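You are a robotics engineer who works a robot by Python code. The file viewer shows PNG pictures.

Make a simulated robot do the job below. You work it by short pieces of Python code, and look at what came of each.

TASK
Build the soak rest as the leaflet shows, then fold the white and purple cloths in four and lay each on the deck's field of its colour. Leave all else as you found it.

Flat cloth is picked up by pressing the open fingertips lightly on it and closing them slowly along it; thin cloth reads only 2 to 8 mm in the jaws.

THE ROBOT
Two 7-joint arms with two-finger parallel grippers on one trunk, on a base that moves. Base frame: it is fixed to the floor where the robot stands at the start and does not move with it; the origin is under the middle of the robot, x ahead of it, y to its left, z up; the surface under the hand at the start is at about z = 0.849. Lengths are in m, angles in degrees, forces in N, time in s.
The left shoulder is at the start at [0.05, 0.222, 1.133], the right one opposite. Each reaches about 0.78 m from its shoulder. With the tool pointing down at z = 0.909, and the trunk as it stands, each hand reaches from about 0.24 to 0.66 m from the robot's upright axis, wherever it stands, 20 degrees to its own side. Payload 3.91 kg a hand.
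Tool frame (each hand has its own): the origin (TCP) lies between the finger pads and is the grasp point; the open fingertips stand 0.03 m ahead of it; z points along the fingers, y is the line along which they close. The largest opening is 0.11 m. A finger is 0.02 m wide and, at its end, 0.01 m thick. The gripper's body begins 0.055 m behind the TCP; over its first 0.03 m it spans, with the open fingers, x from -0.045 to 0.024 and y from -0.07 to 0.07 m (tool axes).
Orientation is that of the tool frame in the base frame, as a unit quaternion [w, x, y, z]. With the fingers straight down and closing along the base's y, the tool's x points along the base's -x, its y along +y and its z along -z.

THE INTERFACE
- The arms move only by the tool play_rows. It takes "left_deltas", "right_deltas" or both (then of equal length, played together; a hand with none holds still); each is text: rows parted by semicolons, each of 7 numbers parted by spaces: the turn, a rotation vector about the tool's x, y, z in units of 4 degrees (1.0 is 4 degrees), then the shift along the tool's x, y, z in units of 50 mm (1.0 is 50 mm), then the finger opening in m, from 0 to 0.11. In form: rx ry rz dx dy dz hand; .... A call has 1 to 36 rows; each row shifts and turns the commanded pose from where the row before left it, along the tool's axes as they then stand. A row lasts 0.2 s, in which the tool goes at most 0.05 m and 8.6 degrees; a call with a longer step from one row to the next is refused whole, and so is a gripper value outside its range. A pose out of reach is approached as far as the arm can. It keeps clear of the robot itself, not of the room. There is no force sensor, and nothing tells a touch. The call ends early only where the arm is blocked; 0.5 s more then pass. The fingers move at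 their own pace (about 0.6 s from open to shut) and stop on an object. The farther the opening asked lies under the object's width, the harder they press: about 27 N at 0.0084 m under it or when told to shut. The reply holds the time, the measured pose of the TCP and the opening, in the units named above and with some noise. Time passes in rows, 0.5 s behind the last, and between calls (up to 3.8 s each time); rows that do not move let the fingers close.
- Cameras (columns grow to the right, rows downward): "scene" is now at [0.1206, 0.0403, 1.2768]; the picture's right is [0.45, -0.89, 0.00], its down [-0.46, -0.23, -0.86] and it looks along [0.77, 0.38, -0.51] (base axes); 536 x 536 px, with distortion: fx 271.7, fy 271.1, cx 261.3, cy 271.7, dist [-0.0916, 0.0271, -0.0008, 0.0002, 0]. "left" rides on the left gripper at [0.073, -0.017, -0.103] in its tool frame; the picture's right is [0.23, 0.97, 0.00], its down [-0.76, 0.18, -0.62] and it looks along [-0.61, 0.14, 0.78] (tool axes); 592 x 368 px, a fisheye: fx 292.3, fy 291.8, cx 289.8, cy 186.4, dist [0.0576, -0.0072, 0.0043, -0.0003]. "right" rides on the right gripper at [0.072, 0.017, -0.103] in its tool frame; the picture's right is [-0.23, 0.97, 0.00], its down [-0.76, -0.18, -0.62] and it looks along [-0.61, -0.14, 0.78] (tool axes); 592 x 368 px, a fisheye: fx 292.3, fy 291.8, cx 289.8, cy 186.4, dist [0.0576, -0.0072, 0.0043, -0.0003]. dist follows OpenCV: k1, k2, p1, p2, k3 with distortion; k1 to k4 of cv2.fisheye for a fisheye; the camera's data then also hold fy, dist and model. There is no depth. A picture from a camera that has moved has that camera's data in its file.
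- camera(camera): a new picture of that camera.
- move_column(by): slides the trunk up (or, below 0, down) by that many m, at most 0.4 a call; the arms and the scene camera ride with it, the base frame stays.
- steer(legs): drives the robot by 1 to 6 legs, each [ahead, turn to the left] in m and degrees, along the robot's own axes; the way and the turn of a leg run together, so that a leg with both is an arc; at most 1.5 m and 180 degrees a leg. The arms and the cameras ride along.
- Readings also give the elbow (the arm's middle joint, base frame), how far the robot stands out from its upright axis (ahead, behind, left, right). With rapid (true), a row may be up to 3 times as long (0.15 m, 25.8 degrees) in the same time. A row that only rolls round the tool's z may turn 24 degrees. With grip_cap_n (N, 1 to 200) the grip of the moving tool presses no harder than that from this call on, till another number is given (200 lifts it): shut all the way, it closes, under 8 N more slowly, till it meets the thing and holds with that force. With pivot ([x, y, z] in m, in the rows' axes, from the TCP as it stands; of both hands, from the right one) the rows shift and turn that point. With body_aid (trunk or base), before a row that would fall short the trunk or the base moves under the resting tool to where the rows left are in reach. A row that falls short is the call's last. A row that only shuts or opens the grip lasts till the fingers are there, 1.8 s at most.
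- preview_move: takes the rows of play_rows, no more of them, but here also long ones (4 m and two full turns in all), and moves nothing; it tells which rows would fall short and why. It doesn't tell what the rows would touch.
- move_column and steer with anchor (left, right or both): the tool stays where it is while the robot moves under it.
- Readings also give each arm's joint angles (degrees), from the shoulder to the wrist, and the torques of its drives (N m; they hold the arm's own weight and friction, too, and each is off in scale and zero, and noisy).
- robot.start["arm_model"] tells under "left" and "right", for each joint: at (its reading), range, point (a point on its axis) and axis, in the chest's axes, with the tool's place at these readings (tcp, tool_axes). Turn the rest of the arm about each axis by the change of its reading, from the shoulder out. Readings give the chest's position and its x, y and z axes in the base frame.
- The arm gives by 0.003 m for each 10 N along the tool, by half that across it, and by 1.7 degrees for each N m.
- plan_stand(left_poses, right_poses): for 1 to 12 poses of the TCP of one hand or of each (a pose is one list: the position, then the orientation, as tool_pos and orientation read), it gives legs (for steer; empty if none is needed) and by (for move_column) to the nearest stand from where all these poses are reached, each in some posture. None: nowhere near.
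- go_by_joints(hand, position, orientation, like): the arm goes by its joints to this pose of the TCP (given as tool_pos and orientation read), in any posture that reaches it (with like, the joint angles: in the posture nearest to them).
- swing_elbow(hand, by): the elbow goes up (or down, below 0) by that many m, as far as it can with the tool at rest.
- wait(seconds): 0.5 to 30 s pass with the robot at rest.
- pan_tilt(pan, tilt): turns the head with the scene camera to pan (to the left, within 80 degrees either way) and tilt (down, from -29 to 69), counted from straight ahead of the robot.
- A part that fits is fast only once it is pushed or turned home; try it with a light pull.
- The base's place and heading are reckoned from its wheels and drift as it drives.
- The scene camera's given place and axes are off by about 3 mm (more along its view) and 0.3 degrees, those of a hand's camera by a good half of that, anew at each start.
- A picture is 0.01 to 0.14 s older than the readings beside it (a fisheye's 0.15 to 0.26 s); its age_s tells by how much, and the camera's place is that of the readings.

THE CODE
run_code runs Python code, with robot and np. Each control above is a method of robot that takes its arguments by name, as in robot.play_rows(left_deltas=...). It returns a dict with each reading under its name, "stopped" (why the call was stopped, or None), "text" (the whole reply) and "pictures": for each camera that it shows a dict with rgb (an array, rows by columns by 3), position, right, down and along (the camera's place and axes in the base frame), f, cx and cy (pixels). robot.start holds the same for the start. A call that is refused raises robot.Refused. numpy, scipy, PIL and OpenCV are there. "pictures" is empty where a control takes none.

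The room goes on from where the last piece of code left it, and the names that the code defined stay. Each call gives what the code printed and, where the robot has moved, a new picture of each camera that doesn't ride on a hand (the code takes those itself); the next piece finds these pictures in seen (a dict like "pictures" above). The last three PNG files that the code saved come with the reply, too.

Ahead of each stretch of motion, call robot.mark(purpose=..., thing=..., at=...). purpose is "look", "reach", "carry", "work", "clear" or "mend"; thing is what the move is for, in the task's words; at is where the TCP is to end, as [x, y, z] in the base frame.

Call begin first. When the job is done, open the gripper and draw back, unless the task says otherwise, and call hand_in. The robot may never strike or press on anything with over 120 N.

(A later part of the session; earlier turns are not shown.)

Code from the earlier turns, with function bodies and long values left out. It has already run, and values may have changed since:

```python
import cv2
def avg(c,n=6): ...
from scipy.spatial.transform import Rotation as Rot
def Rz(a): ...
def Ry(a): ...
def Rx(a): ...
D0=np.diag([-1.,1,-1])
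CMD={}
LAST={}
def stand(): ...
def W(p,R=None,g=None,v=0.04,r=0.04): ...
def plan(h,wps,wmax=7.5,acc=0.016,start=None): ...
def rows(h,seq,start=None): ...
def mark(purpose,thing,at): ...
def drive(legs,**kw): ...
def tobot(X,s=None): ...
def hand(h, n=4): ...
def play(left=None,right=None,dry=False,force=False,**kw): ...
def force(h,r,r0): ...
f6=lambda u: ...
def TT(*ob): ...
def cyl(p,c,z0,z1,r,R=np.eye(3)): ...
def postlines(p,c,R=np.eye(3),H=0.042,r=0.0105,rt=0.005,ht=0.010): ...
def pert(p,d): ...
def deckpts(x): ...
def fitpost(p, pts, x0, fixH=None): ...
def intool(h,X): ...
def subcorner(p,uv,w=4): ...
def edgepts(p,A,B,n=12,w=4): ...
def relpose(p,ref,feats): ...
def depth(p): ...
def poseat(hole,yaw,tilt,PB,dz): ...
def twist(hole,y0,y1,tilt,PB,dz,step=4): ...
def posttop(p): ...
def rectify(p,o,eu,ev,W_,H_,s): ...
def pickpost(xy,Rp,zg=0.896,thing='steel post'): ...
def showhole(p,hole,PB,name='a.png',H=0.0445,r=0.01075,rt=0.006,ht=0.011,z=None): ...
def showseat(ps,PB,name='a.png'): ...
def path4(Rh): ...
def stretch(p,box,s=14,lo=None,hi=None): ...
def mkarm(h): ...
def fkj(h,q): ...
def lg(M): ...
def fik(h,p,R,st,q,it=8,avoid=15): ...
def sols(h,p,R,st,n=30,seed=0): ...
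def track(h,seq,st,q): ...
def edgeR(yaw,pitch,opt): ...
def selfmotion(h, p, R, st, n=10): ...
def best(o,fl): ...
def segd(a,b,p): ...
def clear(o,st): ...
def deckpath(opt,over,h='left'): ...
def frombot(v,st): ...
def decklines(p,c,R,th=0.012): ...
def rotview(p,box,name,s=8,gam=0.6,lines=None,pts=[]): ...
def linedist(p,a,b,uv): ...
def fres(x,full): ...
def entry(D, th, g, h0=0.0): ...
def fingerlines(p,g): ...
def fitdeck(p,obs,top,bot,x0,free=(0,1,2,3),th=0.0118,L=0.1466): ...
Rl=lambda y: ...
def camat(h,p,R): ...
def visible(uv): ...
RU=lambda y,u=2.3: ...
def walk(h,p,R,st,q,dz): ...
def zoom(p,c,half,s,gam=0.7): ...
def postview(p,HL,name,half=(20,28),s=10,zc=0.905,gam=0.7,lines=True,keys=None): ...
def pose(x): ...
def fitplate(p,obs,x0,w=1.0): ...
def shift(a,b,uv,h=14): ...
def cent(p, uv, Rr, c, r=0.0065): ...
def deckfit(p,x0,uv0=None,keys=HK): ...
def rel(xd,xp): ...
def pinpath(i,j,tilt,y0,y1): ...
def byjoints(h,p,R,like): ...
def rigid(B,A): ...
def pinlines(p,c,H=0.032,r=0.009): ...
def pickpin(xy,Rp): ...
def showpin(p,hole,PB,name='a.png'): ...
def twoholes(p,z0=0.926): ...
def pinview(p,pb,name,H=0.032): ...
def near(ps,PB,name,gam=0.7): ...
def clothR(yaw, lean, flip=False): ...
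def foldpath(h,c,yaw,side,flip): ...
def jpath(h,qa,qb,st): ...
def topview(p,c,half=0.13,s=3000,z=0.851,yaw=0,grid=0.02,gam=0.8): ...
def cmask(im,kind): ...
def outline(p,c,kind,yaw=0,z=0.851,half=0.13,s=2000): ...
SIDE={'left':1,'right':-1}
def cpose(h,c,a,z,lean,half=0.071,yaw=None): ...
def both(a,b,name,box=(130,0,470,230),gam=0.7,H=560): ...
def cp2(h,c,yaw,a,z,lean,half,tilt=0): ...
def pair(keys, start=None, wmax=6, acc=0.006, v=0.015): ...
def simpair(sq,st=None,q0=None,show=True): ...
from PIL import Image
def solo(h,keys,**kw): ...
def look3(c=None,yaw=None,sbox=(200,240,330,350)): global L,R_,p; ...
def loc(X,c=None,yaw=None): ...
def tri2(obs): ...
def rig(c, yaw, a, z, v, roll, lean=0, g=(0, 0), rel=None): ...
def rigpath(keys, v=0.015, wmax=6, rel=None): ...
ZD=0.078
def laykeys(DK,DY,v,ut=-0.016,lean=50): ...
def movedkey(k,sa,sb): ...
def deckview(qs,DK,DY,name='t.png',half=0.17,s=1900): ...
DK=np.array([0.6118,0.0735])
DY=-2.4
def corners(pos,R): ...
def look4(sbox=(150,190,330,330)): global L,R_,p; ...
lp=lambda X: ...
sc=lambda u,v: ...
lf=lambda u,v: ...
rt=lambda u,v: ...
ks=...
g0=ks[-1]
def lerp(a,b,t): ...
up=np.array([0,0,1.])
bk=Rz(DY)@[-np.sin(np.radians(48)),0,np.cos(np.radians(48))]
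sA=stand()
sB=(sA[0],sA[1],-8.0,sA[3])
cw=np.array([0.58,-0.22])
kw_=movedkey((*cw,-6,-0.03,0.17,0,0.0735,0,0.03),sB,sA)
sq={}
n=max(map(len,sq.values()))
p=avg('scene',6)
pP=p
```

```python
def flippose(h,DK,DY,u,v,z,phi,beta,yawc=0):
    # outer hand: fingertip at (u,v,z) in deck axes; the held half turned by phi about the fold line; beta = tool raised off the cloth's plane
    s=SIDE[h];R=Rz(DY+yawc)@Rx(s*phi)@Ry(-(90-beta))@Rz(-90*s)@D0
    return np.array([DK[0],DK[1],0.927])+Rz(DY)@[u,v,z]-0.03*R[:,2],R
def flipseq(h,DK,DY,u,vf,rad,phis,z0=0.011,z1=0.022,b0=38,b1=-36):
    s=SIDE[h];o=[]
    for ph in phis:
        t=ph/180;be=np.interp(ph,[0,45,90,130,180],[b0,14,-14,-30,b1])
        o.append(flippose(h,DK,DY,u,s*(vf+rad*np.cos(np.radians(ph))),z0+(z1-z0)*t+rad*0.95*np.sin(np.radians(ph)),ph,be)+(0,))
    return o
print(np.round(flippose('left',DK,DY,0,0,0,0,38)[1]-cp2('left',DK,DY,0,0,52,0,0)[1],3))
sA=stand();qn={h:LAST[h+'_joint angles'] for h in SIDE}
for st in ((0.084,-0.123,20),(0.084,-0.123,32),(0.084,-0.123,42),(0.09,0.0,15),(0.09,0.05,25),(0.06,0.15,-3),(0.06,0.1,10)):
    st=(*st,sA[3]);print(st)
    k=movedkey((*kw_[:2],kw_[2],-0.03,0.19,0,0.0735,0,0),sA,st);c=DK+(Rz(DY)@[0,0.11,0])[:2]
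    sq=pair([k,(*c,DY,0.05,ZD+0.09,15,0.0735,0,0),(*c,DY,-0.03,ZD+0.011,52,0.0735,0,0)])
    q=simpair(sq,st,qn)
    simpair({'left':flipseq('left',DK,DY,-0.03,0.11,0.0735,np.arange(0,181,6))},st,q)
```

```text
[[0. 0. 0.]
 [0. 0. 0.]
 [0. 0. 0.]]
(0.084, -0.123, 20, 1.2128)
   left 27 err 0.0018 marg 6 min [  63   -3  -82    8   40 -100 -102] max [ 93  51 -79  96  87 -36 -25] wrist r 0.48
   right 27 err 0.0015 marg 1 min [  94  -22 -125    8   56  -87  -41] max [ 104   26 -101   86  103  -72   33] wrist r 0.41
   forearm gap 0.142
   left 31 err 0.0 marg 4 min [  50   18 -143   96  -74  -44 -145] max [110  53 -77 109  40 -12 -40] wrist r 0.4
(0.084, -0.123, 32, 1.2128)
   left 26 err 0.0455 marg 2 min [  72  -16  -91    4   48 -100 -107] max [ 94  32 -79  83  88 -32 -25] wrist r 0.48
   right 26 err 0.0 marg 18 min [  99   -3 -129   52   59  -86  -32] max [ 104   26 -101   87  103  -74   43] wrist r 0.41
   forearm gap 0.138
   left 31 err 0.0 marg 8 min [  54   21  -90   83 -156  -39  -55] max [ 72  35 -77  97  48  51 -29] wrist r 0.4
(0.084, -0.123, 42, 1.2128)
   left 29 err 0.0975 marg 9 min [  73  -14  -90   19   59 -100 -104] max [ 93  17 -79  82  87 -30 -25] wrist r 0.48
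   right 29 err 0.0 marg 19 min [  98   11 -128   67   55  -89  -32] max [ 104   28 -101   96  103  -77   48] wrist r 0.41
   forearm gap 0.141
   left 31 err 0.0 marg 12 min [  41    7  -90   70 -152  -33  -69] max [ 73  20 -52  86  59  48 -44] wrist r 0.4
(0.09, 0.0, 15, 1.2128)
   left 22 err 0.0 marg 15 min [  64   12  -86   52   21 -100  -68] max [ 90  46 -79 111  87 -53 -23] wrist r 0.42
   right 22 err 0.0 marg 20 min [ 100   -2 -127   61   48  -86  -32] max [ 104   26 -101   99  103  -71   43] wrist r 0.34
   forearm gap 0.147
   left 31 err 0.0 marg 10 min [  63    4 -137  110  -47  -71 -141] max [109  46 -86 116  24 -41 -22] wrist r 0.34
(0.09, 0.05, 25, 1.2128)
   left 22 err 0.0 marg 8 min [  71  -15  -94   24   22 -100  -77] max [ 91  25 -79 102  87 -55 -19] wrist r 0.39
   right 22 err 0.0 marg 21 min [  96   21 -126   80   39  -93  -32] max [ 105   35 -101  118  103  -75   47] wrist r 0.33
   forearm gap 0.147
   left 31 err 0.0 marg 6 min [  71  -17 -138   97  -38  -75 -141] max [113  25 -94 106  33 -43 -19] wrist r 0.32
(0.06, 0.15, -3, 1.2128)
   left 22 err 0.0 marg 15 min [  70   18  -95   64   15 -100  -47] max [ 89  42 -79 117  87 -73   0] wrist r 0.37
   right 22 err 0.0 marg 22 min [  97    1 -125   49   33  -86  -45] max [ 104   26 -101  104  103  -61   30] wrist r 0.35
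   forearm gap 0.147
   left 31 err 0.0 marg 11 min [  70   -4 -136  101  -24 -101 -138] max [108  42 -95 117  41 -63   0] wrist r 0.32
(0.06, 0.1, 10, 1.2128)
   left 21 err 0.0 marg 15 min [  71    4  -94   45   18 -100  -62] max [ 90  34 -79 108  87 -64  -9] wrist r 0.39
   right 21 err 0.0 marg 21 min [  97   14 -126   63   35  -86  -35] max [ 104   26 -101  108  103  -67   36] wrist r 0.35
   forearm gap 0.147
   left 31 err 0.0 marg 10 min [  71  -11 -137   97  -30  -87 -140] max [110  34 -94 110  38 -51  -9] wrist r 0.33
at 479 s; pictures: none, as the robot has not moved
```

```python
def tocur(seq,st):
    sA=stand();return [(frombot(tobot(a,st),sA),Rz(sA[2]-st[2])@B,g) for a,B,g in seq]
def testP(st,h,show=True):
    st=(*st,sA[3]);s=SIDE[h];o='right' if h=='left' else 'left'
    k=movedkey((*kw_[:2],kw_[2],-0.03,0.17,0,0.0735,0,0),sA,st);c=DK+(Rz(DY)@[0,s*0.11,0])[:2]
    sq=pair([k,(*c,DY,0.045,ZD+0.085,25,0.0735,0,0),(*c,DY,-0.03,ZD+0.011,52,0.0735,0,0)])
    fl=flipseq(h,DK,DY,-0.03,0.11,0.0735,np.arange(6,181,6))
    print(st,h);q=simpair(sq,st,qn);simpair({h:fl},st,q)
    A={x:sq[x][2::3]+[sq[x][-1]] for x in SIDE};A[h]=A[h]+fl[1::2]
    e=A[o][-1];away=(e[0]-0.07*e[1][:,2]+[0,-s*0.12,0.03],e[1],0);A[o]=A[o]+[e]*7+[away]*8
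    t=robot.preview_move(**{x+'_deltas':rows(x,tocur(A[x],st)) for x in SIDE})['text'];print('  ',t[:400])
for st in ((0.10,-0.02,10),(0.10,-0.02,18),(0.10,0.01,14)): testP(st,'left')
for st in ((0.10,-0.02,-3),(0.10,-0.02,-12),(0.10,-0.02,6)): testP(st,'right')
cen,C,X=outline(pP,(0.58,-0.22),'w',-6)
for st in ((0.10,-0.02,-20),(0.10,-0.02,-14),(0.10,0.01,-20)):
    st=(*st,sA[3]);k=movedkey((*kw_[:2],kw_[2],-0.03,0.17,0,0.0735,0,0),sA,st)
    simpair(pair([k,(*cen[:2],-6,0,0.002,0,0.0735,0,0),(*cen[:2],-6,0,0.12,0,0.0735,0,0)]),st,qn)
```

```text
(0.1, -0.02, 10, 1.2128) left
   left 22 err 0.0 marg 17 min [ 60  19 -83  75  19 -98 -57] max [ 87  58 -80 117  85 -52 -21] wrist r 0.43
   right 22 err 0.0 marg 12 min [  98  -11 -125   63   50  -84  -31] max [ 103   26 -102   92  101  -71   40] wrist r 0.34
   forearm gap 0.147
   left 30 err 0.0 marg 12 min [  58   17 -135  118  -52  -71 -146] max [105  56 -84 122  20 -38 -21] wrist r 0.34
   every row is in reach
(0.1, -0.02, 18, 1.2128) left
   left 20 err 0.0 marg 17 min [ 63  18 -84  67  23 -98 -62] max [ 87  46 -80 110  85 -51 -25] wrist r 0.43
   right 20 err 0.0 marg 21 min [  98   -2 -126   75   49  -85  -31] max [ 104   26 -102   99  101  -74   44] wrist r 0.34
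   forearm gap 0.147
   left 30 err 0.0 marg 10 min [  61    4 -137  111  -50  -67 -142] max [109  45 -85 115  22 -36 -27] wrist r 0.34
   every row is in reach
(0.1, 0.01, 14, 1.2128) left
   left 20 err 0.0 marg 17 min [ 63  19 -86  73  19 -98 -55] max [ 87  47 -80 114  85 -56 -20] wrist r 0.41
   right 20 err 0.0 marg 22 min [  98   -1 -125   76   46  -85  -31] max [ 104   26 -102  102  101  -73   43] wrist r 0.33
   forearm gap 0.147
   left 30 err 0.0 marg 11 min [  62    4 -136  112  -47  -75 -141] max [108  46 -87 119  25 -44 -20] wrist r 0.32
   every row is in reach
(0.1, -0.02, -3, 1.2128) right
   left 16 err 0.0 marg 17 min [  72   19 -101   85   14  -98  -26] max [ 87  32 -80 121  84 -80   9] wrist r 0.31
   right 16 err 0.0 marg 25 min [  92   21 -122   86   23  -83  -31] max [ 103   27 -102  119  100  -66   28] wrist r 0.31
   forearm gap 0.147
   right 30 err 0.0 marg 1 min [  93  -16 -146   98   -6 -110 -137] max [ 110   18 -123  119   48  -68   26] wrist r 0.26
   left hand would fall short: row 14, 15, 16, 17, 18, 19, 20, 21 (row 14: joint 4 at its end (1 is at the shoulder); short by 0.025 m and 0.0 degrees; the last pose is in reach with the trunk moved by -0.2 m; with body_aid the robot looks for a place from which the rows are in reach)
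(0.1, -0.02, -12, 1.2128) right
   left 20 err 0.0 marg 15 min [  69   19 -100   85   11  -98  -24] max [ 86  44 -80 129  85 -84  12] wrist r 0.31
   right 20 err 0.0 marg 26 min [  93    8 -121   75   26  -83  -34] max [ 102   26 -102  112  101  -62   25] wrist r 0.31
   forearm gap 0.147
   right 30 err 0.0 marg 2 min [  94  -21 -140   91   -8 -105 -146] max [ 110    8 -123  112   44  -63   24] wrist r 0.26
   left hand would fall short: row 15, 16, 17, 18, 19, 20, 21, 22 (row 15: joint 4 at its end (1 is at the shoulder); short by 0.069 m and 0.0 degrees; the last pose is in reach with the trunk moved by -0.25 m; with body_aid the robot looks for a place from which the rows are in reach)
(0.1, -0.02, 6, 1.2128) right
   left 16 err 0.0 marg 17 min [  74   12 -102   78   16  -98  -32] max [ 87  22 -80 114  84 -76   6] wrist r 0.31
   right 16 err 0.0 marg 17 min [  91   28 -123   90   21  -86  -31] max [ 104   36 -102  127  100  -70   31] wrist r 0.31
   forearm gap 0.147
   right 30 err 0.0252 marg 1 min [  92   -8 -146  105   -8 -114 -131] max [ 108   28 -124  126   48  -76   29] wrist r 0.25
   every row is in reach
centre [ 0.5883 -0.2222  0.851 ] area 331.4 cm2 {'BL': [0.682, -0.139], 'BR': [0.668, -0.316], 'FR': [0.489, -0.3], 'FL': [0.508, -0.125]}
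  sides [('FLBL', np.float64(0.174), np.float64(-4.5)), ('FRBR', np.float64(0.18), np.float64(-5.2)), ('FRFL', np.float64(0.176), np.float64(83.8)), ('BRBL', np.float64(0.178), np.float64(85.6))]
   left 22 err 0.0 marg 17 min [ 71  13 -87  66  74 -98 -22] max [ 85  18 -80  85  85 -81 -18] wrist r 0.48
   right 22 err 0.0 marg 32 min [  82   13 -107   58   94  -83  -59] max [ 101   27 -103   89  100  -70  -33] wrist r 0.49
   forearm gap 0.147
   left 23 err 0.0 marg 17 min [ 72   3 -88  57  74 -98 -27] max [ 85  18 -80  85  85 -81 -22] wrist r 0.48
   right 23 err 0.0 marg 32 min [  84   24 -108   68   93  -83  -53] max [ 101   27 -103   89  100  -68  -32] wrist r 0.49
   forearm gap 0.147
   left 23 err 0.0 marg 17 min [ 72   6 -87  58  74 -98 -23] max [ 85  18 -80  85  85 -81 -20] wrist r 0.48
   right 23 err 0.0 marg 32 min [  82   16 -107   56   94  -83  -63] max [ 101   27 -103   89  100  -70  -33] wrist r 0.49
   forearm gap 0.147
at 479 s; pictures: scene
```

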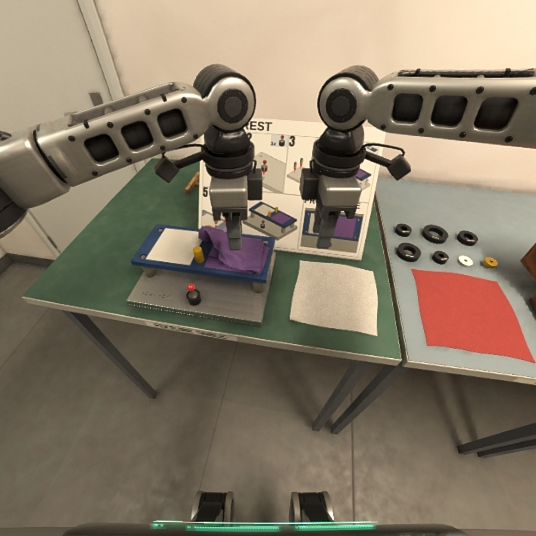

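```python
YWw=-5.1;cW=cen[:2].copy()
L=hand('left');R_=hand('right')
Image.fromarray(np.hstack([topview(q,cW,0.12,2000,0.851,YWw) for q in (pP,L,R_)])).save('t.png')
k0=(*kw_[:2],kw_[2],-0.03,0.17,0,0.0735,0,0.03)
for tl in (0,):
    sq=pair([k0,(*cW,YWw,0,0.09,0,0.0735,tl,0.03),(*cW,YWw,0,0.002,0,0.0735,tl,0.03),(*cW,YWw,0,0.12,0,0.0735,tl,0.03)],v=0.025);simpair(sq);play(**sq,dry=True)
```

```text
left 17 err 0.0 marg 7 min [ 73 -16 -90  36  76 -99 -50] max [ 86  16 -80  83  85 -79 -23] wrist r 0.48
   right 17 err 0.0 marg 31 min [  87   29 -112   90   88  -84  -31] max [ 102   48 -102   96  101  -65  -30] wrist r 0.49
   forearm gap 0.147
17 rows; every row is in reach
at 479 s; pictures: scene, t.png
```

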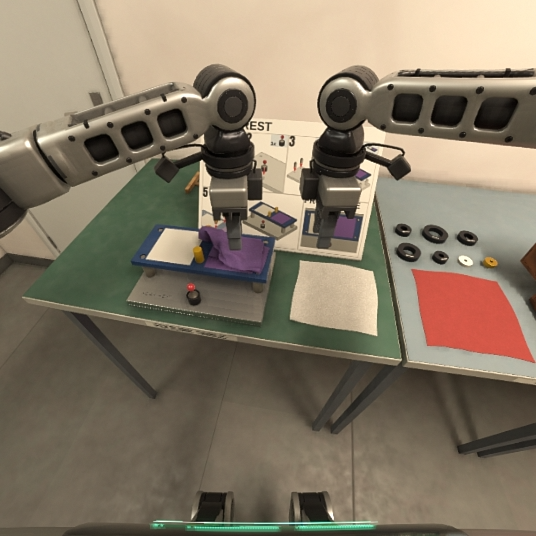

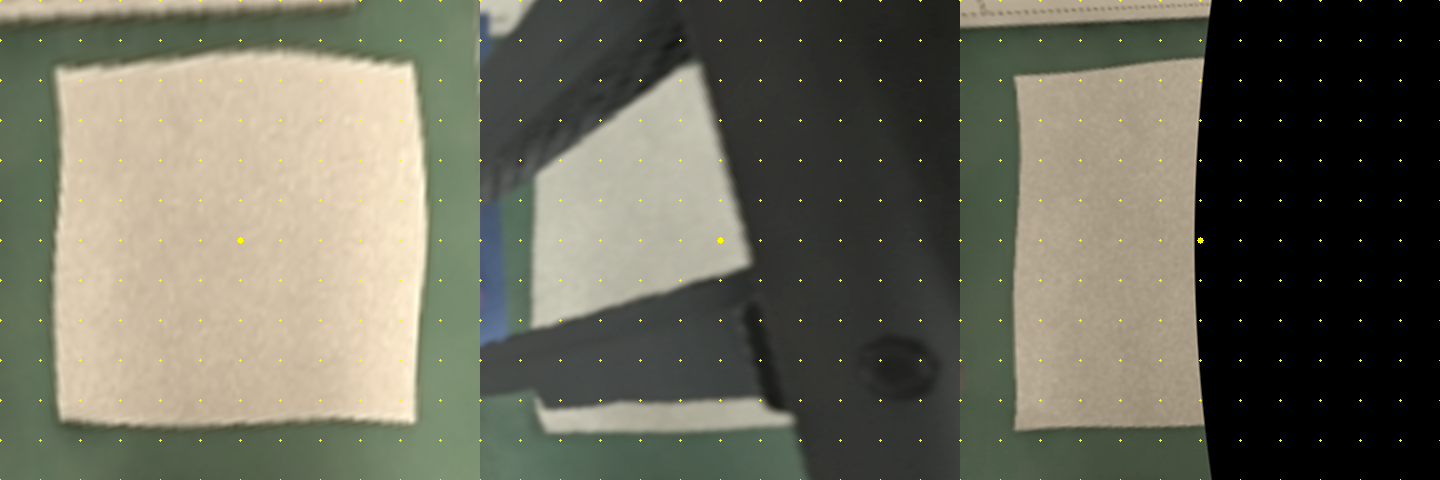

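```python
cW=cen[:2]+(Rz(YWw)@[-0.005,0.001,0])[:2];HW=0.075
ks=[k0,(*cW,YWw,-0.004,0.10,0,HW,0,0.03),(*cW,YWw,0,0.012,0,HW,0,0.03)]
sq=pair(ks,v=0.025);mark('reach','white cloth',sq['left'][-1][0])
r0=play(**sq);k0=ks[-1]
L=hand('left',6);R_=hand('right',6)
Image.fromarray(np.hstack([topview(q,cW,0.12,2600,0.8505,YWw,0.01) for q in (L,R_)])).save('t.png')
```

```text
t 482.3 stopped None stand [ 0.084  -0.1225  7.5912  1.2126]
  left [ 0.59   -0.1446  0.8899] err mm [-0.   1.4 -1.1] rot [ 0.2 -0.  -0. ] grip 0.0296 q [73.6, -13.5, -90.5, 41.1, 76.8, -80.4, -47.0] tq [10.17, -2.81, 4.94, 1.18, -0.18, 0.06, -0.03] elbow [0.3879, 0.0487, 1.1317]
  right [ 0.5768 -0.2954  0.8886] err mm [ 0.1  0.1 -2.4] rot [0.  0.  0.1] grip 0.0299 q [88.0, 44.7, -112.8, 91.9, 87.7, -65.7, -29.3] tq [10.38, 0.27, 3.94, 0.15, -0.03, -0.01, 0.08] elbow [0.41, -0.5021, 1.1963]
at 482 s; pictures: scene, t.png
```

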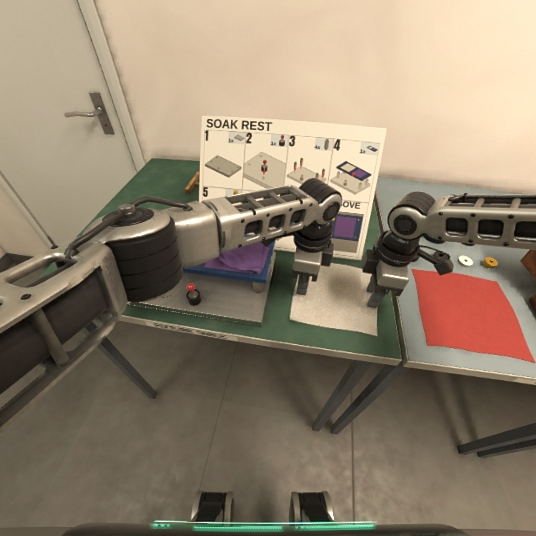

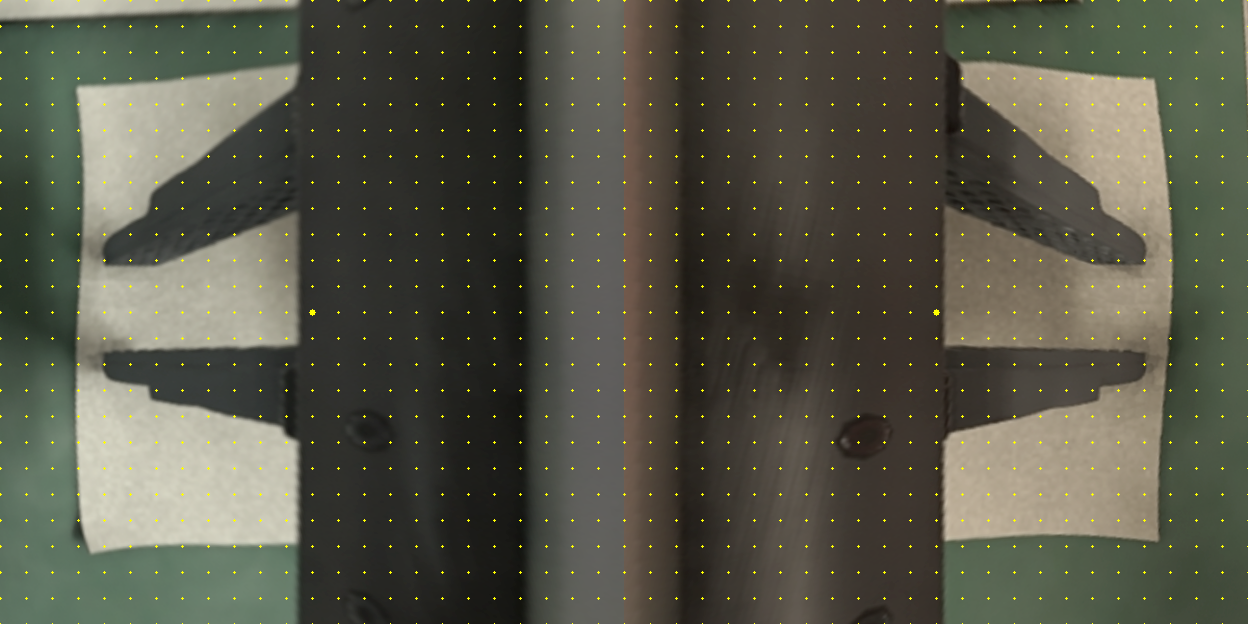

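```python
YWw=-4.1;cW=cW+np.array([-0.0005,0])
mark('work','white cloth',cp2('left',cW,YWw,0,0.001,0,HW)[0])
sq={h:[cp2(h,cW,YWw,0,z,0,HW,0)+(0.03,) for z in (0.007,0.003,0.001)] for h in SIDE}
r1=play(**sq)
for h in SIDE: print(h,np.round(force(h,r1,r0),1))
sq={h:[cp2(h,cW,YWw,0,0.001,0,HW,0)+(g,) for g in (0.025,0.02,0.015,0.01,0.005,0.0)] for h in SIDE}
r2=play(**sq);k0=(*cW,YWw,0,0.001,0,HW,0,0)
L=hand('left');R_=hand('right');both(L,R_,'h.png',box=(130,20,470,230),H=420)
Image.fromarray(np.hstack([topview(q,cW,0.12,2600,0.8505,YWw,0.01) for q in (L,R_)])).save('t.png')
```

```text
t 483.0 stopped None stand [ 0.0836 -0.1216  7.5912  1.2124]
  left [ 0.5877 -0.1432  0.8817] err mm [-0.5  2.7  1.7] rot [ 0.3 -0.2 -0. ] grip 0.0296 q [72.7, -13.5, -90.8, 40.8, 76.1, -79.7, -46.0] tq [9.03, -3.18, 4.28, 1.5, 0.24, 0.05, -0.03] elbow [0.3859, 0.0525, 1.1261]
  right [ 0.5768 -0.2941  0.8823] err mm [-0.7  1.5  2.3] rot [ 0.1 -0.1 -0.1] grip 0.0301 q [86.9, 43.9, -112.7, 90.7, 87.2, -65.0, -30.3] tq [8.13, -1.39, 3.3, -0.45, -0.04, 0.49, 0.05] elbow [0.4148, -0.4974, 1.1913]
left [-1.3 -0.4 -1.8]
right [ 3.9  3.6 -8.7]
t 485.6 stopped None stand [ 0.0839 -0.1215  7.5912  1.2122]
  left [ 0.5872 -0.1432  0.8817] err mm [-1.   2.7  1.7] rot [-0.  -0.3 -0. ] grip 0.0021 q [72.7, -13.0, -90.7, 41.8, 75.9, -79.5, -45.6] tq [9.1, -1.78, 4.13, 1.2, -0.11, 0.01, 0.0] elbow [0.3847, 0.0531, 1.1268]
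  right [ 0.5771 -0.2944  0.882 ] err mm [-0.4  1.2  2. ] rot [ 0.2 -0.  -0.4] grip 0.0019 q [86.9, 43.8, -112.6, 90.6, 87.3, -65.1, -30.2] tq [8.16, 0.66, 2.95, 0.02, 0.01, -0.15, 0.0] elbow [0.4148, -0.4974, 1.1913]
at 486 s; pictures: scene, h.png, t.png
```

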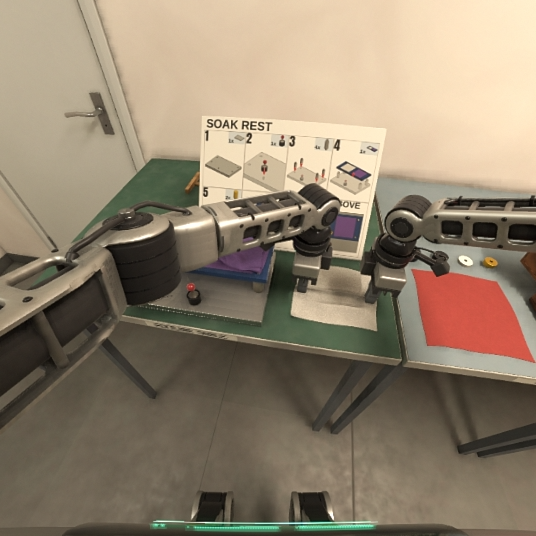

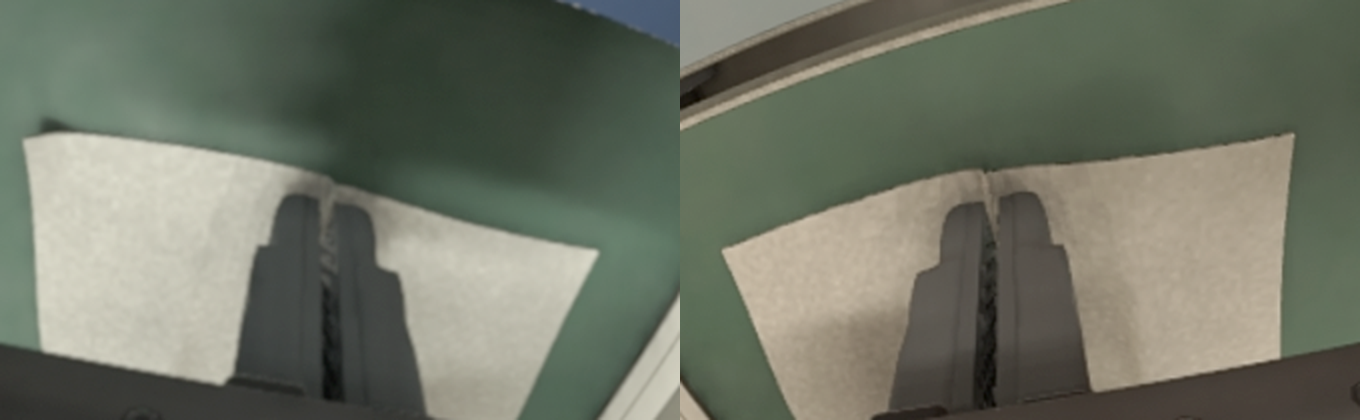

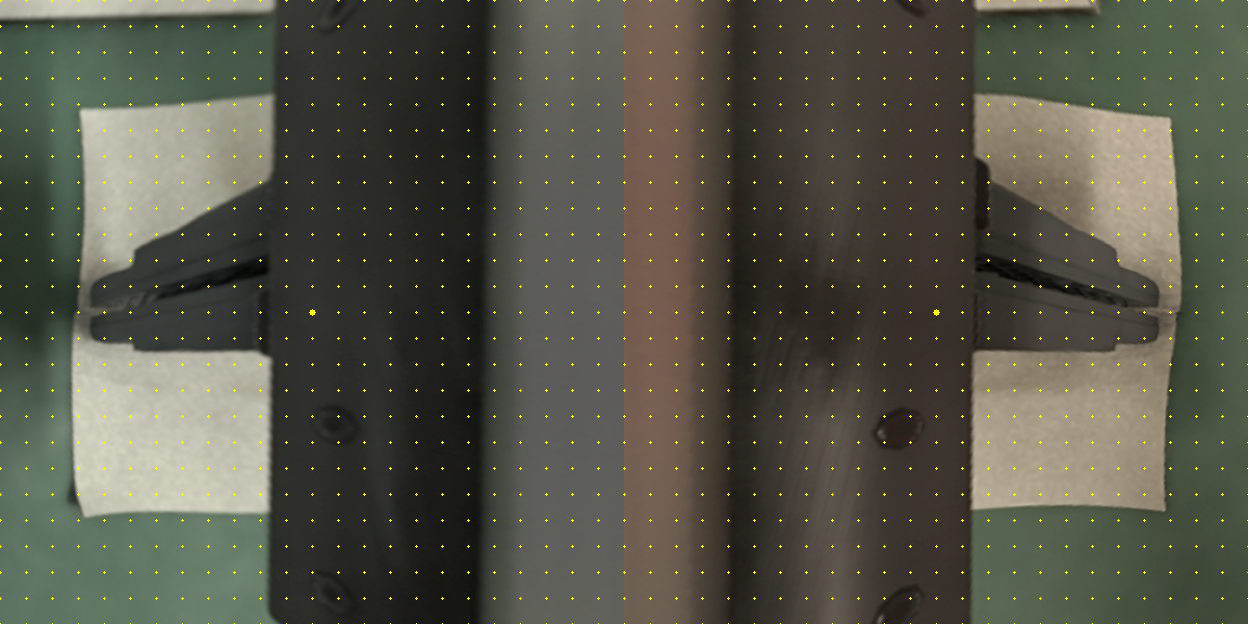

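```python
sA=stand();cc=frombot([0.455,-0.03,0],sA)[:2]
ks=[k0,(*cW,YWw,0,0.04,0,HW,0,0),(*cW,YWw,-0.008,0.11,4,HW,0,0),(*cc,sA[2]-5,0,0.21,18,HW,0,0)]
sq=pair(ks,v=0.018);simpair(sq);mark('work','white cloth',sq['left'][-1][0])
r=play(**sq);k0=ks[-1]
look4((200,170,380,320))
```

```text
left 18 err 0.0 marg 9 min [ 73 -14 -90  41  76 -94 -46] max [ 91  25 -81 105  78 -80 -16] wrist r 0.4
   right 18 err 0.0 marg 31 min [  88   34 -113   91   87  -81  -31] max [ 110   51 -102  113   90  -66   -6] wrist r 0.39
   forearm gap 0.15
t 489.8 stopped None stand [ 0.0844 -0.1237  7.5912  1.213 ]
  left [ 0.5252 -0.0166  1.0869] err mm [-1.   0.  -0.6] rot [ 0.3 -0.2 -0.2] grip 0.0021 q [91.3, 24.7, -81.0, 105.4, 75.9, -94.4, -16.4] tq [9.3, 0.08, 7.96, 0.05, -0.62, 0.12, 0.04] elbow [0.3661, 0.246, 1.2191]
  right [ 0.5335 -0.1685  1.0869] err mm [ 0.5 -2.  -0.6] rot [ 0.1  0.1 -0. ] grip 0.0019 q [110.5, 33.7, -102.5, 112.6, 87.5, -80.3, -6.4] tq [9.06, -0.16, 4.11, -1.91, -0.16, -0.02, -0.01] elbow [0.4238, -0.4546, 1.2987]
at 490 s; pictures: scene, h.png, s.png
```

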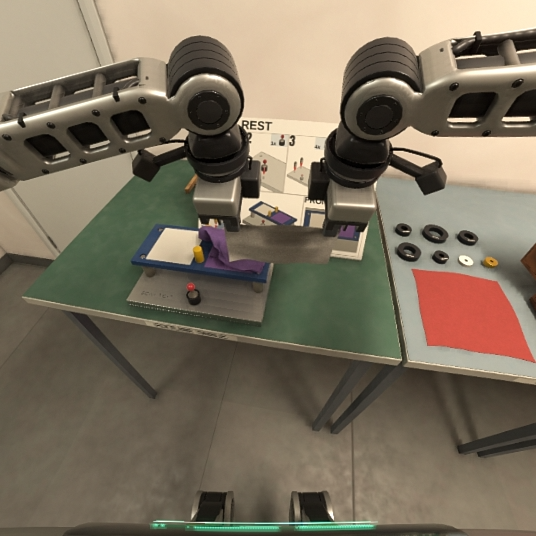

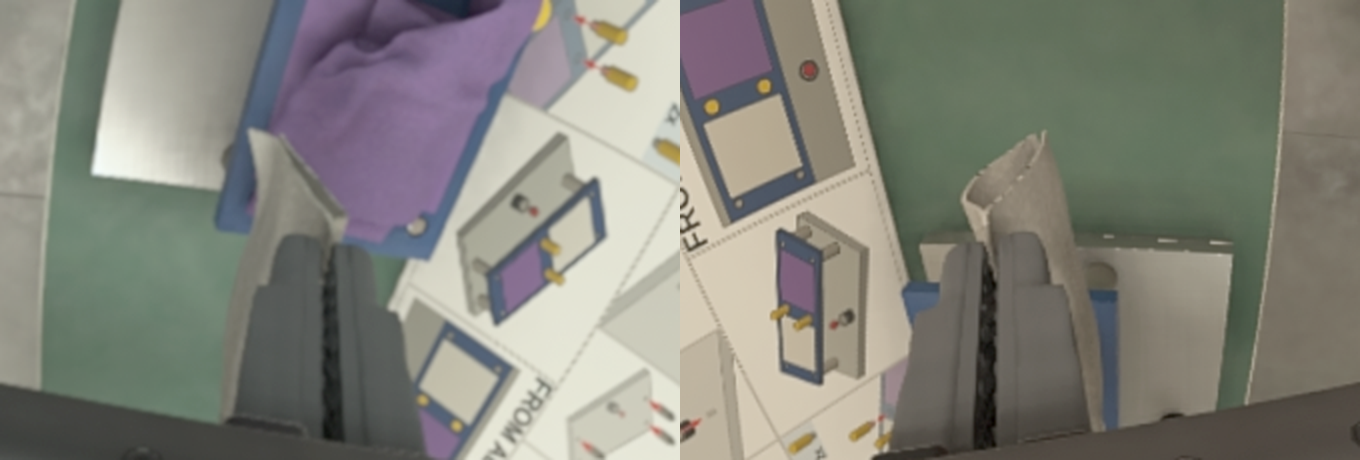

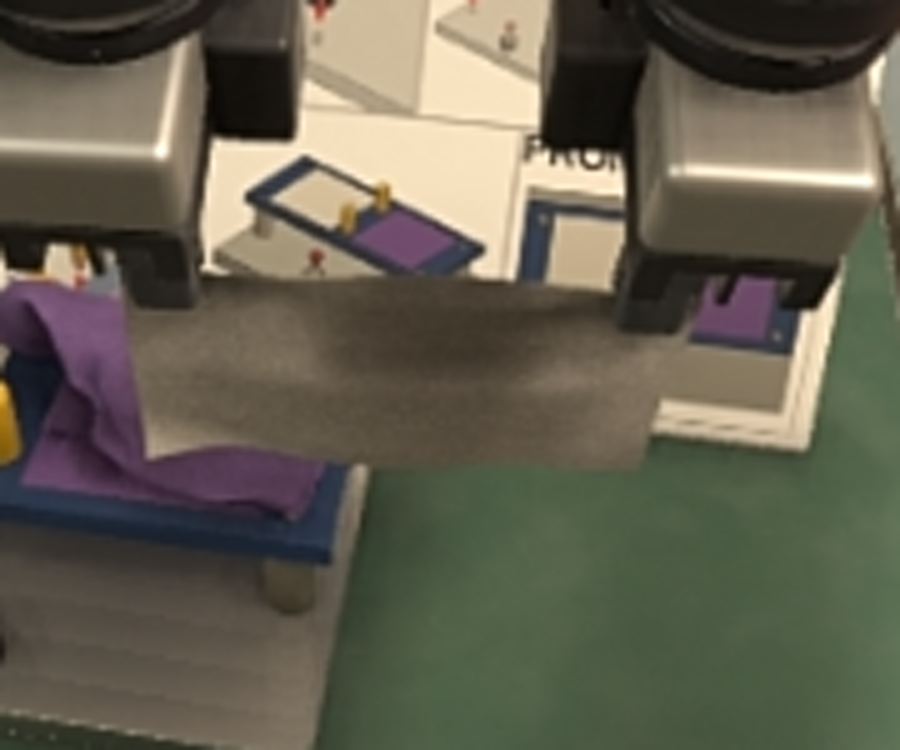

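```python
mark('carry','white cloth',(0.6,0.2,0.97));sA=stand()
r=drive([[0,77],[0.12,0],[0,-71]]);k0=movedkey(k0,sA,stand());sA=stand()
print([np.round(cp2(h,k0[:2],*k0[2:8])[0]-CMD[h][0],4) for h in SIDE])
for h in SIDE: CMD[h]=cp2(h,k0[:2],*k0[2:8])
p=avg('scene',6);L=hand('left',6);R_=hand('right',6);deckview([p,L,R_],DK,DY)
```

```text
t 497.9 stopped None stand [ 0.0983 -0.0031 13.4971  1.2128]
  left [0.5251 0.1464 1.0877] err mm [0. 0. 0.] rot [0. 0. 0.] grip 0.002 q [91.2, 24.7, -80.9, 105.2, 75.9, -94.4, -16.5] tq [9.0, 0.16, 8.44, 0.23, -0.46, 0.06, -0.09] elbow [0.3369, 0.3935, 1.2232]
  right [ 0.5505 -0.0022  1.0875] err mm [0. 0. 0.] rot [0. 0. 0.] grip 0.0022 q [110.4, 33.8, -102.4, 112.7, 87.4, -80.5, -5.9] tq [9.42, -1.18, 4.07, -1.86, -0.22, -0.27, 0.07] elbow [0.4709, -0.2988, 1.2984]
[array([ 0.0017,  0.0025, -0.0002]), array([-0.0016,  0.0027,  0.    ])]
at 498 s; pictures: scene, t.png
```

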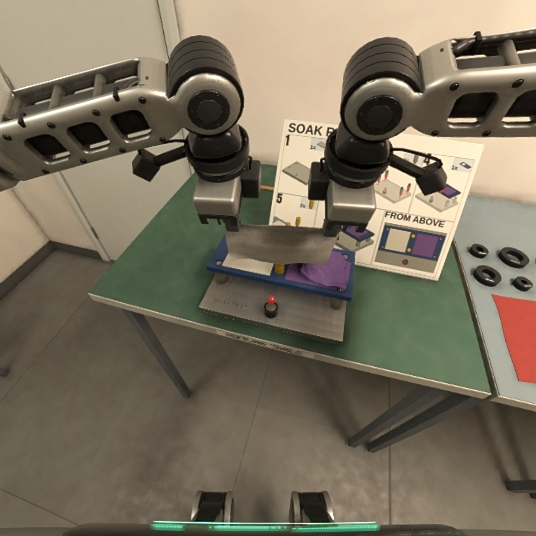

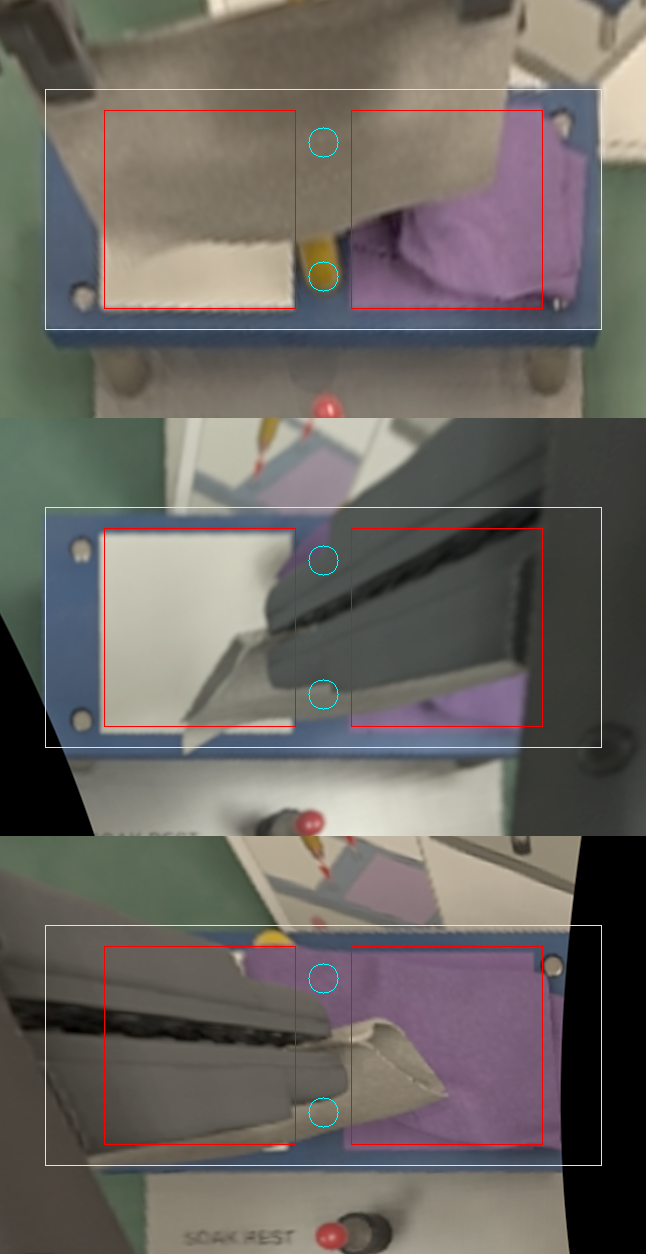

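```python
DK=DK+(Rz(DY)@[-0.003,0.002,0])[:2];VF=0.111
c=DK+(Rz(DY)@[0,VF,0])[:2];c1=DK+(Rz(DY)@[0,VF+0.006,0])[:2]
ks=[k0,(*c1,DY,0.0,ZD+0.12,24,HW,0,0),(*c1,DY,0.066,ZD+0.098,30,HW,0,0),(*c1,DY,0.076,ZD+0.068,32,HW,0,0),(*c1,DY,0.03,ZD+0.04,44,HW,0,0),(*c,DY,-0.033,ZD+0.011,52,HW,0,0)]
sq=pair(ks,v=0.016);simpair(sq);mark('carry','white cloth',sq['right'][-1][0])
r=play(**sq);k0=ks[-1]
look4((170,190,330,310))
```

```text
left 26 err 0.0 marg 21 min [ 62  26 -85  76  19 -94 -56] max [ 91  51 -80 115  76 -53 -19] wrist r 0.4
   right 26 err 0.0 marg 20 min [  96   -3 -123   72   46  -86   -5] max [ 110   32 -102  111   87  -70   42] wrist r 0.33
   forearm gap 0.15
t 503.7 stopped None stand [ 0.0982 -0.0033 13.479   1.2158]
  left [0.5597 0.2632 0.9568] err mm [-0.4 -0.6  0.3] rot [ 0.3 -0.1 -0.5] grip 0.0018 q [60.7, 51.1, -84.0, 114.9, 18.7, -53.1, -22.5] tq [7.75, 1.9, 8.21, 2.25, -0.91, 0.06, -0.03] elbow [0.2164, 0.4783, 1.1187]
  right [0.5551 0.1127 0.9575] err mm [ 1.3 -1.3  1. ] rot [ 0.4 -0.1 -0.3] grip 0.0021 q [95.7, -2.6, -123.1, 98.7, 45.4, -86.4, 41.7] tq [9.46, 1.55, 3.03, -0.42, -0.13, -0.86, 0.02] elbow [0.48, -0.1092, 1.236]
at 504 s; pictures: scene, h.png, s.png
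```

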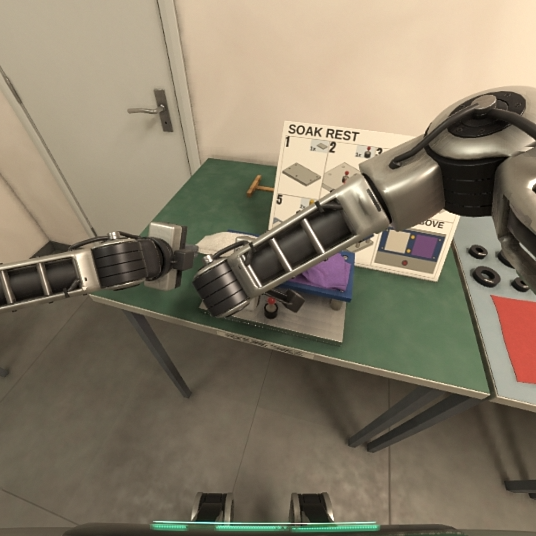

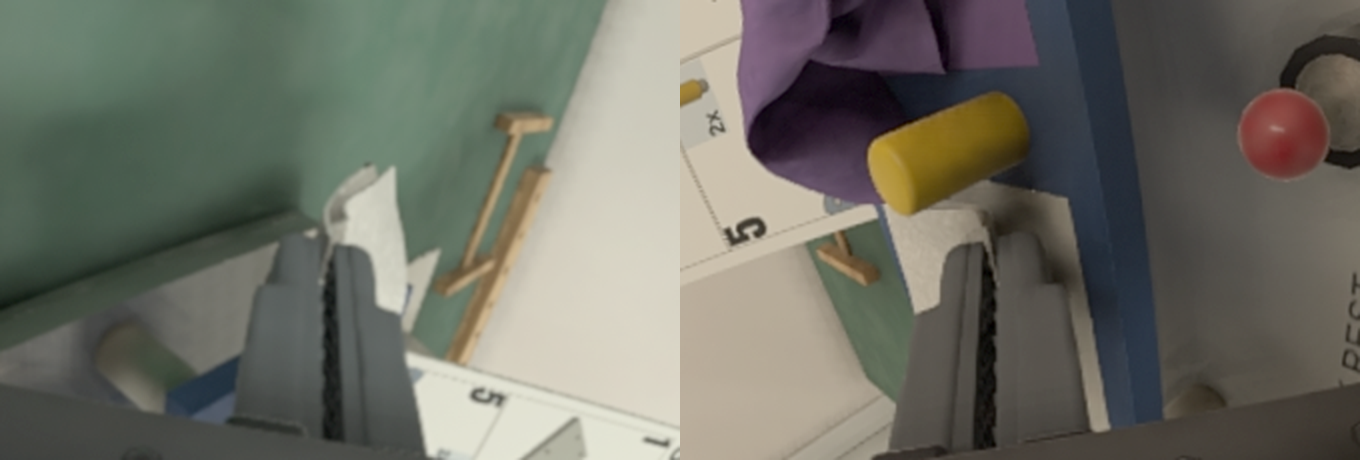

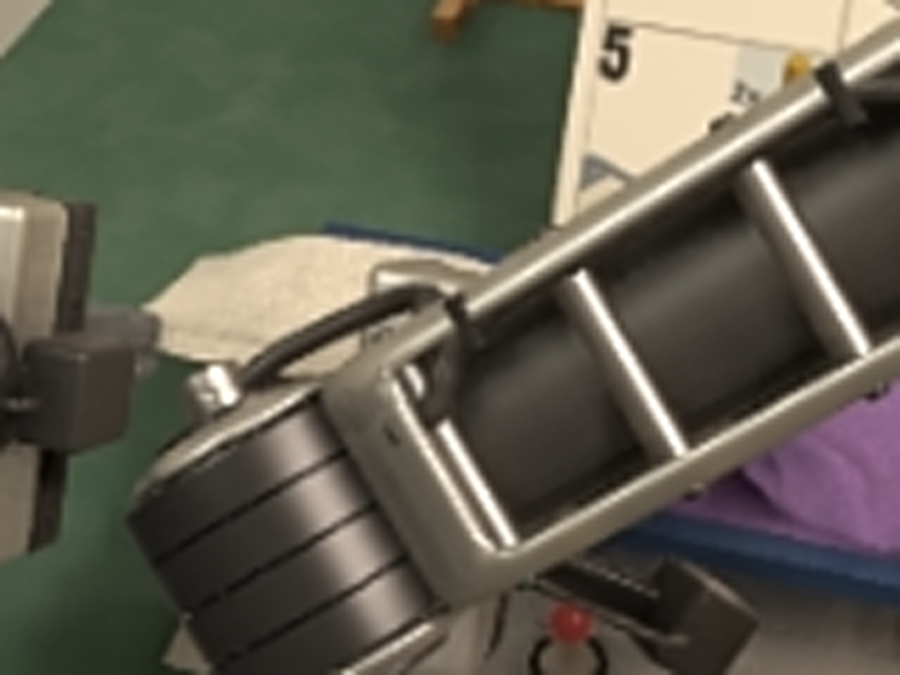

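```python
from scipy.spatial import cKDTree
def handpts(h,g=0):
    P=[]
    def box(x0,x1,y0,y1,z0,z1,d=0.008):
        X=np.stack(np.meshgrid(*[np.linspace(a,b,max(2,int(abs(b-a)/d)+2)) for a,b in ((x0,x1),(y0,y1),(z0,z1))]),-1).reshape(-1,3);P.append(X)
    box(-.024,.024,-.055,.055,-.055,-.10);box(-.045,-.02,-.028,.028,-.055,-.115)
    for s in (1,-1): box(-.01,.01,s*g/2,s*(g/2+.011),0.03,0.005,0.005);box(-.013,.013,s*g/2,s*(g/2+.018),0.005,-.055,0.006)
    cy=-0.017*SIDE[h];box(.057,.092,cy-.018,cy+.018,-.09,-.125);box(.035,.08,cy-.006,cy+.006,-.12,-.145)
    t=np.linspace(0,2*np.pi,24,endpoint=False);P.append(np.array([[.042*np.cos(a),.042*np.sin(a),z] for a in t for z in np.arange(-.1,-.26,-.01)]))
    return np.vstack(P)
def wpts(h,s): return s[0]+handpts(h,s[2])@s[1].T
def gap(sl,sr): return round(float(cKDTree(wpts('left',sl)).query(wpts('right',sr))[0].min()),3)
def envgap(h,s):
    X=(wpts(h,s)-[*DK,0.927])@Rz(DY);o={}
    def dbox(c,hw): return float(np.linalg.norm(np.maximum(np.abs(X-c)-hw,0),axis=1).min())
    o['deck']=dbox([0,0,-.006],[.063,.1465,.006]);o['pin']=min(dbox([u,0,.015],[.008,.008,.015]) for u in (.035,-.035));o['sty']=dbox([-.1,.0,-.03],[.014,.014,.026]);o['plate']=dbox([-.033,0,-.068],[.1,.15,.011])
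    return {k:round(v,3) for k,v in o.items()}
def flip2(h,phis,u=-0.033,vf=None,rad=None,zs=(0.011,0.078,0.022),betas=(38,14,-14,-30,-36)):
    s=SIDE[h];vf=vf or VF;rad=rad or HW;o=[]
    for ph in phis:
        be=np.interp(ph,[0,45,90,130,180],betas);zb=zs[0]+(zs[2]-zs[0])*ph/180
        o.append(flippose(h,DK,DY,u,s*(vf+rad*np.cos(np.radians(ph))),zb+(zs[1]-(zs[0]+zs[2])/2)*np.sin(np.radians(ph)),ph,be)+(0,))
    return o
for ph in (0,30,60,75,90,100,110,120,150,180):
    s=flip2('left',[ph])[0];print(ph,gap(s,CMD['right']+(0,)),envgap('left',s))
print(envgap('right',CMD['right']+(0,)))
fl=flip2('left',np.r_[2,6,np.arange(12,85,6),88,90]);simpair({'left':fl});play(left=fl,dry=True)
```

```text
0 0.06 {'deck': 0.029, 'pin': 0.148, 'sty': 0.135, 'plate': 0.065}
30 0.016 {'deck': 0.038, 'pin': 0.123, 'sty': 0.119, 'plate': 0.073}
60 0.001 {'deck': 0.05, 'pin': 0.113, 'sty': 0.096, 'plate': 0.075}
75 0.002 {'deck': 0.057, 'pin': 0.111, 'sty': 0.094, 'plate': 0.079}
90 0.002 {'deck': 0.058, 'pin': 0.1, 'sty': 0.088, 'plate': 0.09}
100 0.001 {'deck': 0.061, 'pin': 0.089, 'sty': 0.084, 'plate': 0.09}
110 0.001 {'deck': 0.061, 'pin': 0.078, 'sty': 0.082, 'plate': 0.092}
120 0.001 {'deck': 0.058, 'pin': 0.068, 'sty': 0.08, 'plate': 0.096}
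150 0.001 {'deck': 0.038, 'pin': 0.031, 'sty': 0.066, 'plate': 0.095}
180 0.001 {'deck': 0.013, 'pin': 0.018, 'sty': 0.035, 'plate': 0.07}
{'deck': 0.002, 'pin': 0.016, 'sty': 0.028, 'plate': 0.059}
   left 17 err 0.0 marg 25 min [  59   44 -112  115  -51  -71  -57] max [ 70  51 -84 119  16 -52 -22] wrist r 0.34
17 rows; every row is in reach
at 504 s; pictures: scene
```

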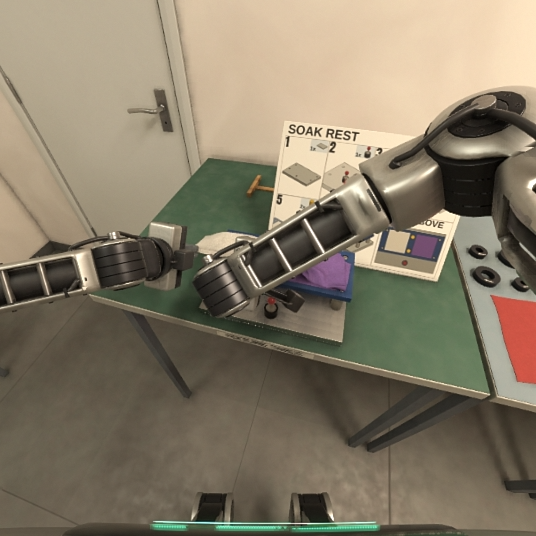

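```python
for ph in (15,30,45,60,75,90,105,120):
    print(ph,[(b,gap(flip2('left',[ph],betas=(b,)*5)[0],CMD['right']+(0,)),min(envgap('left',flip2('left',[ph],betas=(b,)*5)[0]).values())) for b in (20,10,0,-10,-20,-30,-40)])
```

```text
15 [(20, 0.04, 0.031), (10, 0.046, 0.03), (0, 0.052, 0.03), (-10, 0.057, 0.029), (-20, 0.066, 0.012), (-30, 0.077, 0.009), (-40, 0.088, 0.009)]
30 [(20, 0.018, 0.037), (10, 0.031, 0.036), (0, 0.042, 0.035), (-10, 0.051, 0.034), (-20, 0.062, 0.029), (-30, 0.073, 0.028), (-40, 0.085, 0.028)]
45 [(20, 0.002, 0.044), (10, 0.012, 0.042), (0, 0.027, 0.041), (-10, 0.038, 0.04), (-20, 0.05, 0.04), (-30, 0.063, 0.04), (-40, 0.077, 0.04)]
60 [(20, 0.0, 0.053), (10, 0.001, 0.05), (0, 0.008, 0.049), (-10, 0.021, 0.048), (-20, 0.036, 0.047), (-30, 0.051, 0.045), (-40, 0.067, 0.044)]
75 [(20, 0.0, 0.06), (10, 0.0, 0.059), (0, 0.001, 0.058), (-10, 0.007, 0.055), (-20, 0.022, 0.051), (-30, 0.038, 0.048), (-40, 0.055, 0.046)]
90 [(20, 0.0, 0.051), (10, 0.001, 0.059), (0, 0.0, 0.064), (-10, 0.001, 0.059), (-20, 0.007, 0.056), (-30, 0.025, 0.053), (-40, 0.037, 0.051)]
105 [(20, 0.0, 0.035), (10, 0.001, 0.043), (0, 0.0, 0.053), (-10, 0.001, 0.061), (-20, 0.001, 0.062), (-30, 0.002, 0.061), (-40, 0.017, 0.06)]
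120 [(20, 0.0, 0.011), (10, 0.0, 0.022), (0, 0.001, 0.036), (-10, 0.0, 0.053), (-20, 0.001, 0.056), (-30, 0.001, 0.058), (-40, 0.002, 0.059)]
at 504 s; pictures: none, as the robot has not moved
```

```python
def flip3(h,phis,u=-0.033,vf=None,rad=None,zs=(0.011,0.078,0.022),bend=-36):
    s=SIDE[h];vf=vf or VF;rad=rad or HW;o=[]
    for ph in phis:
        be=np.interp(ph,[0,15,30,45,60,75,90,120,180],[38,25,12,0,-12,-22,-30,-34,bend]);zb=zs[0]+(zs[2]-zs[0])*ph/180
        o.append(flippose(h,DK,DY,u,s*(vf+rad*np.cos(np.radians(ph))),zb+(zs[1]-(zs[0]+zs[2])/2)*np.sin(np.radians(ph)),ph,be)+(0,))
    return o
fl=flip3('left',np.r_[2,6,np.arange(11,82,5.4),86,89]);q=simpair({'left':fl});simpair({'left':flip3('left',np.arange(94,181,5))},None,q)
print(min(gap(s,CMD['right']+(0,)) for s in fl))
mark('work','white cloth',fl[-1][0])
r=play(left=fl)
look4((170,170,330,310))
```

```text
left 18 err 0.0 marg 26 min [  52   49 -103  108  -81  -61  -30] max [ 66  54 -84 118  15 -30 -20] wrist r 0.36
   left 18 err 0.0 marg 11 min [  68    9 -136  109  -77  -61 -142] max [ 107   54 -104  119   21  -24  -38] wrist r 0.33
0.024
t 507.8 stopped None stand [ 0.0991 -0.0036 13.479   1.2123]
  left [0.555  0.2043 1.0039] err mm [-0.1 -0.8 -0.8] rot [ 0.6 -0.1 -0.5] grip 0.0018 q [66.7, 53.8, -103.2, 108.5, -81.0, -29.6, -30.4] tq [7.14, 1.35, 7.86, 2.21, -0.51, -0.67, 0.0] elbow [0.2119, 0.4873, 1.1313]
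at 508 s; pictures: scene, h.png, s.png
```

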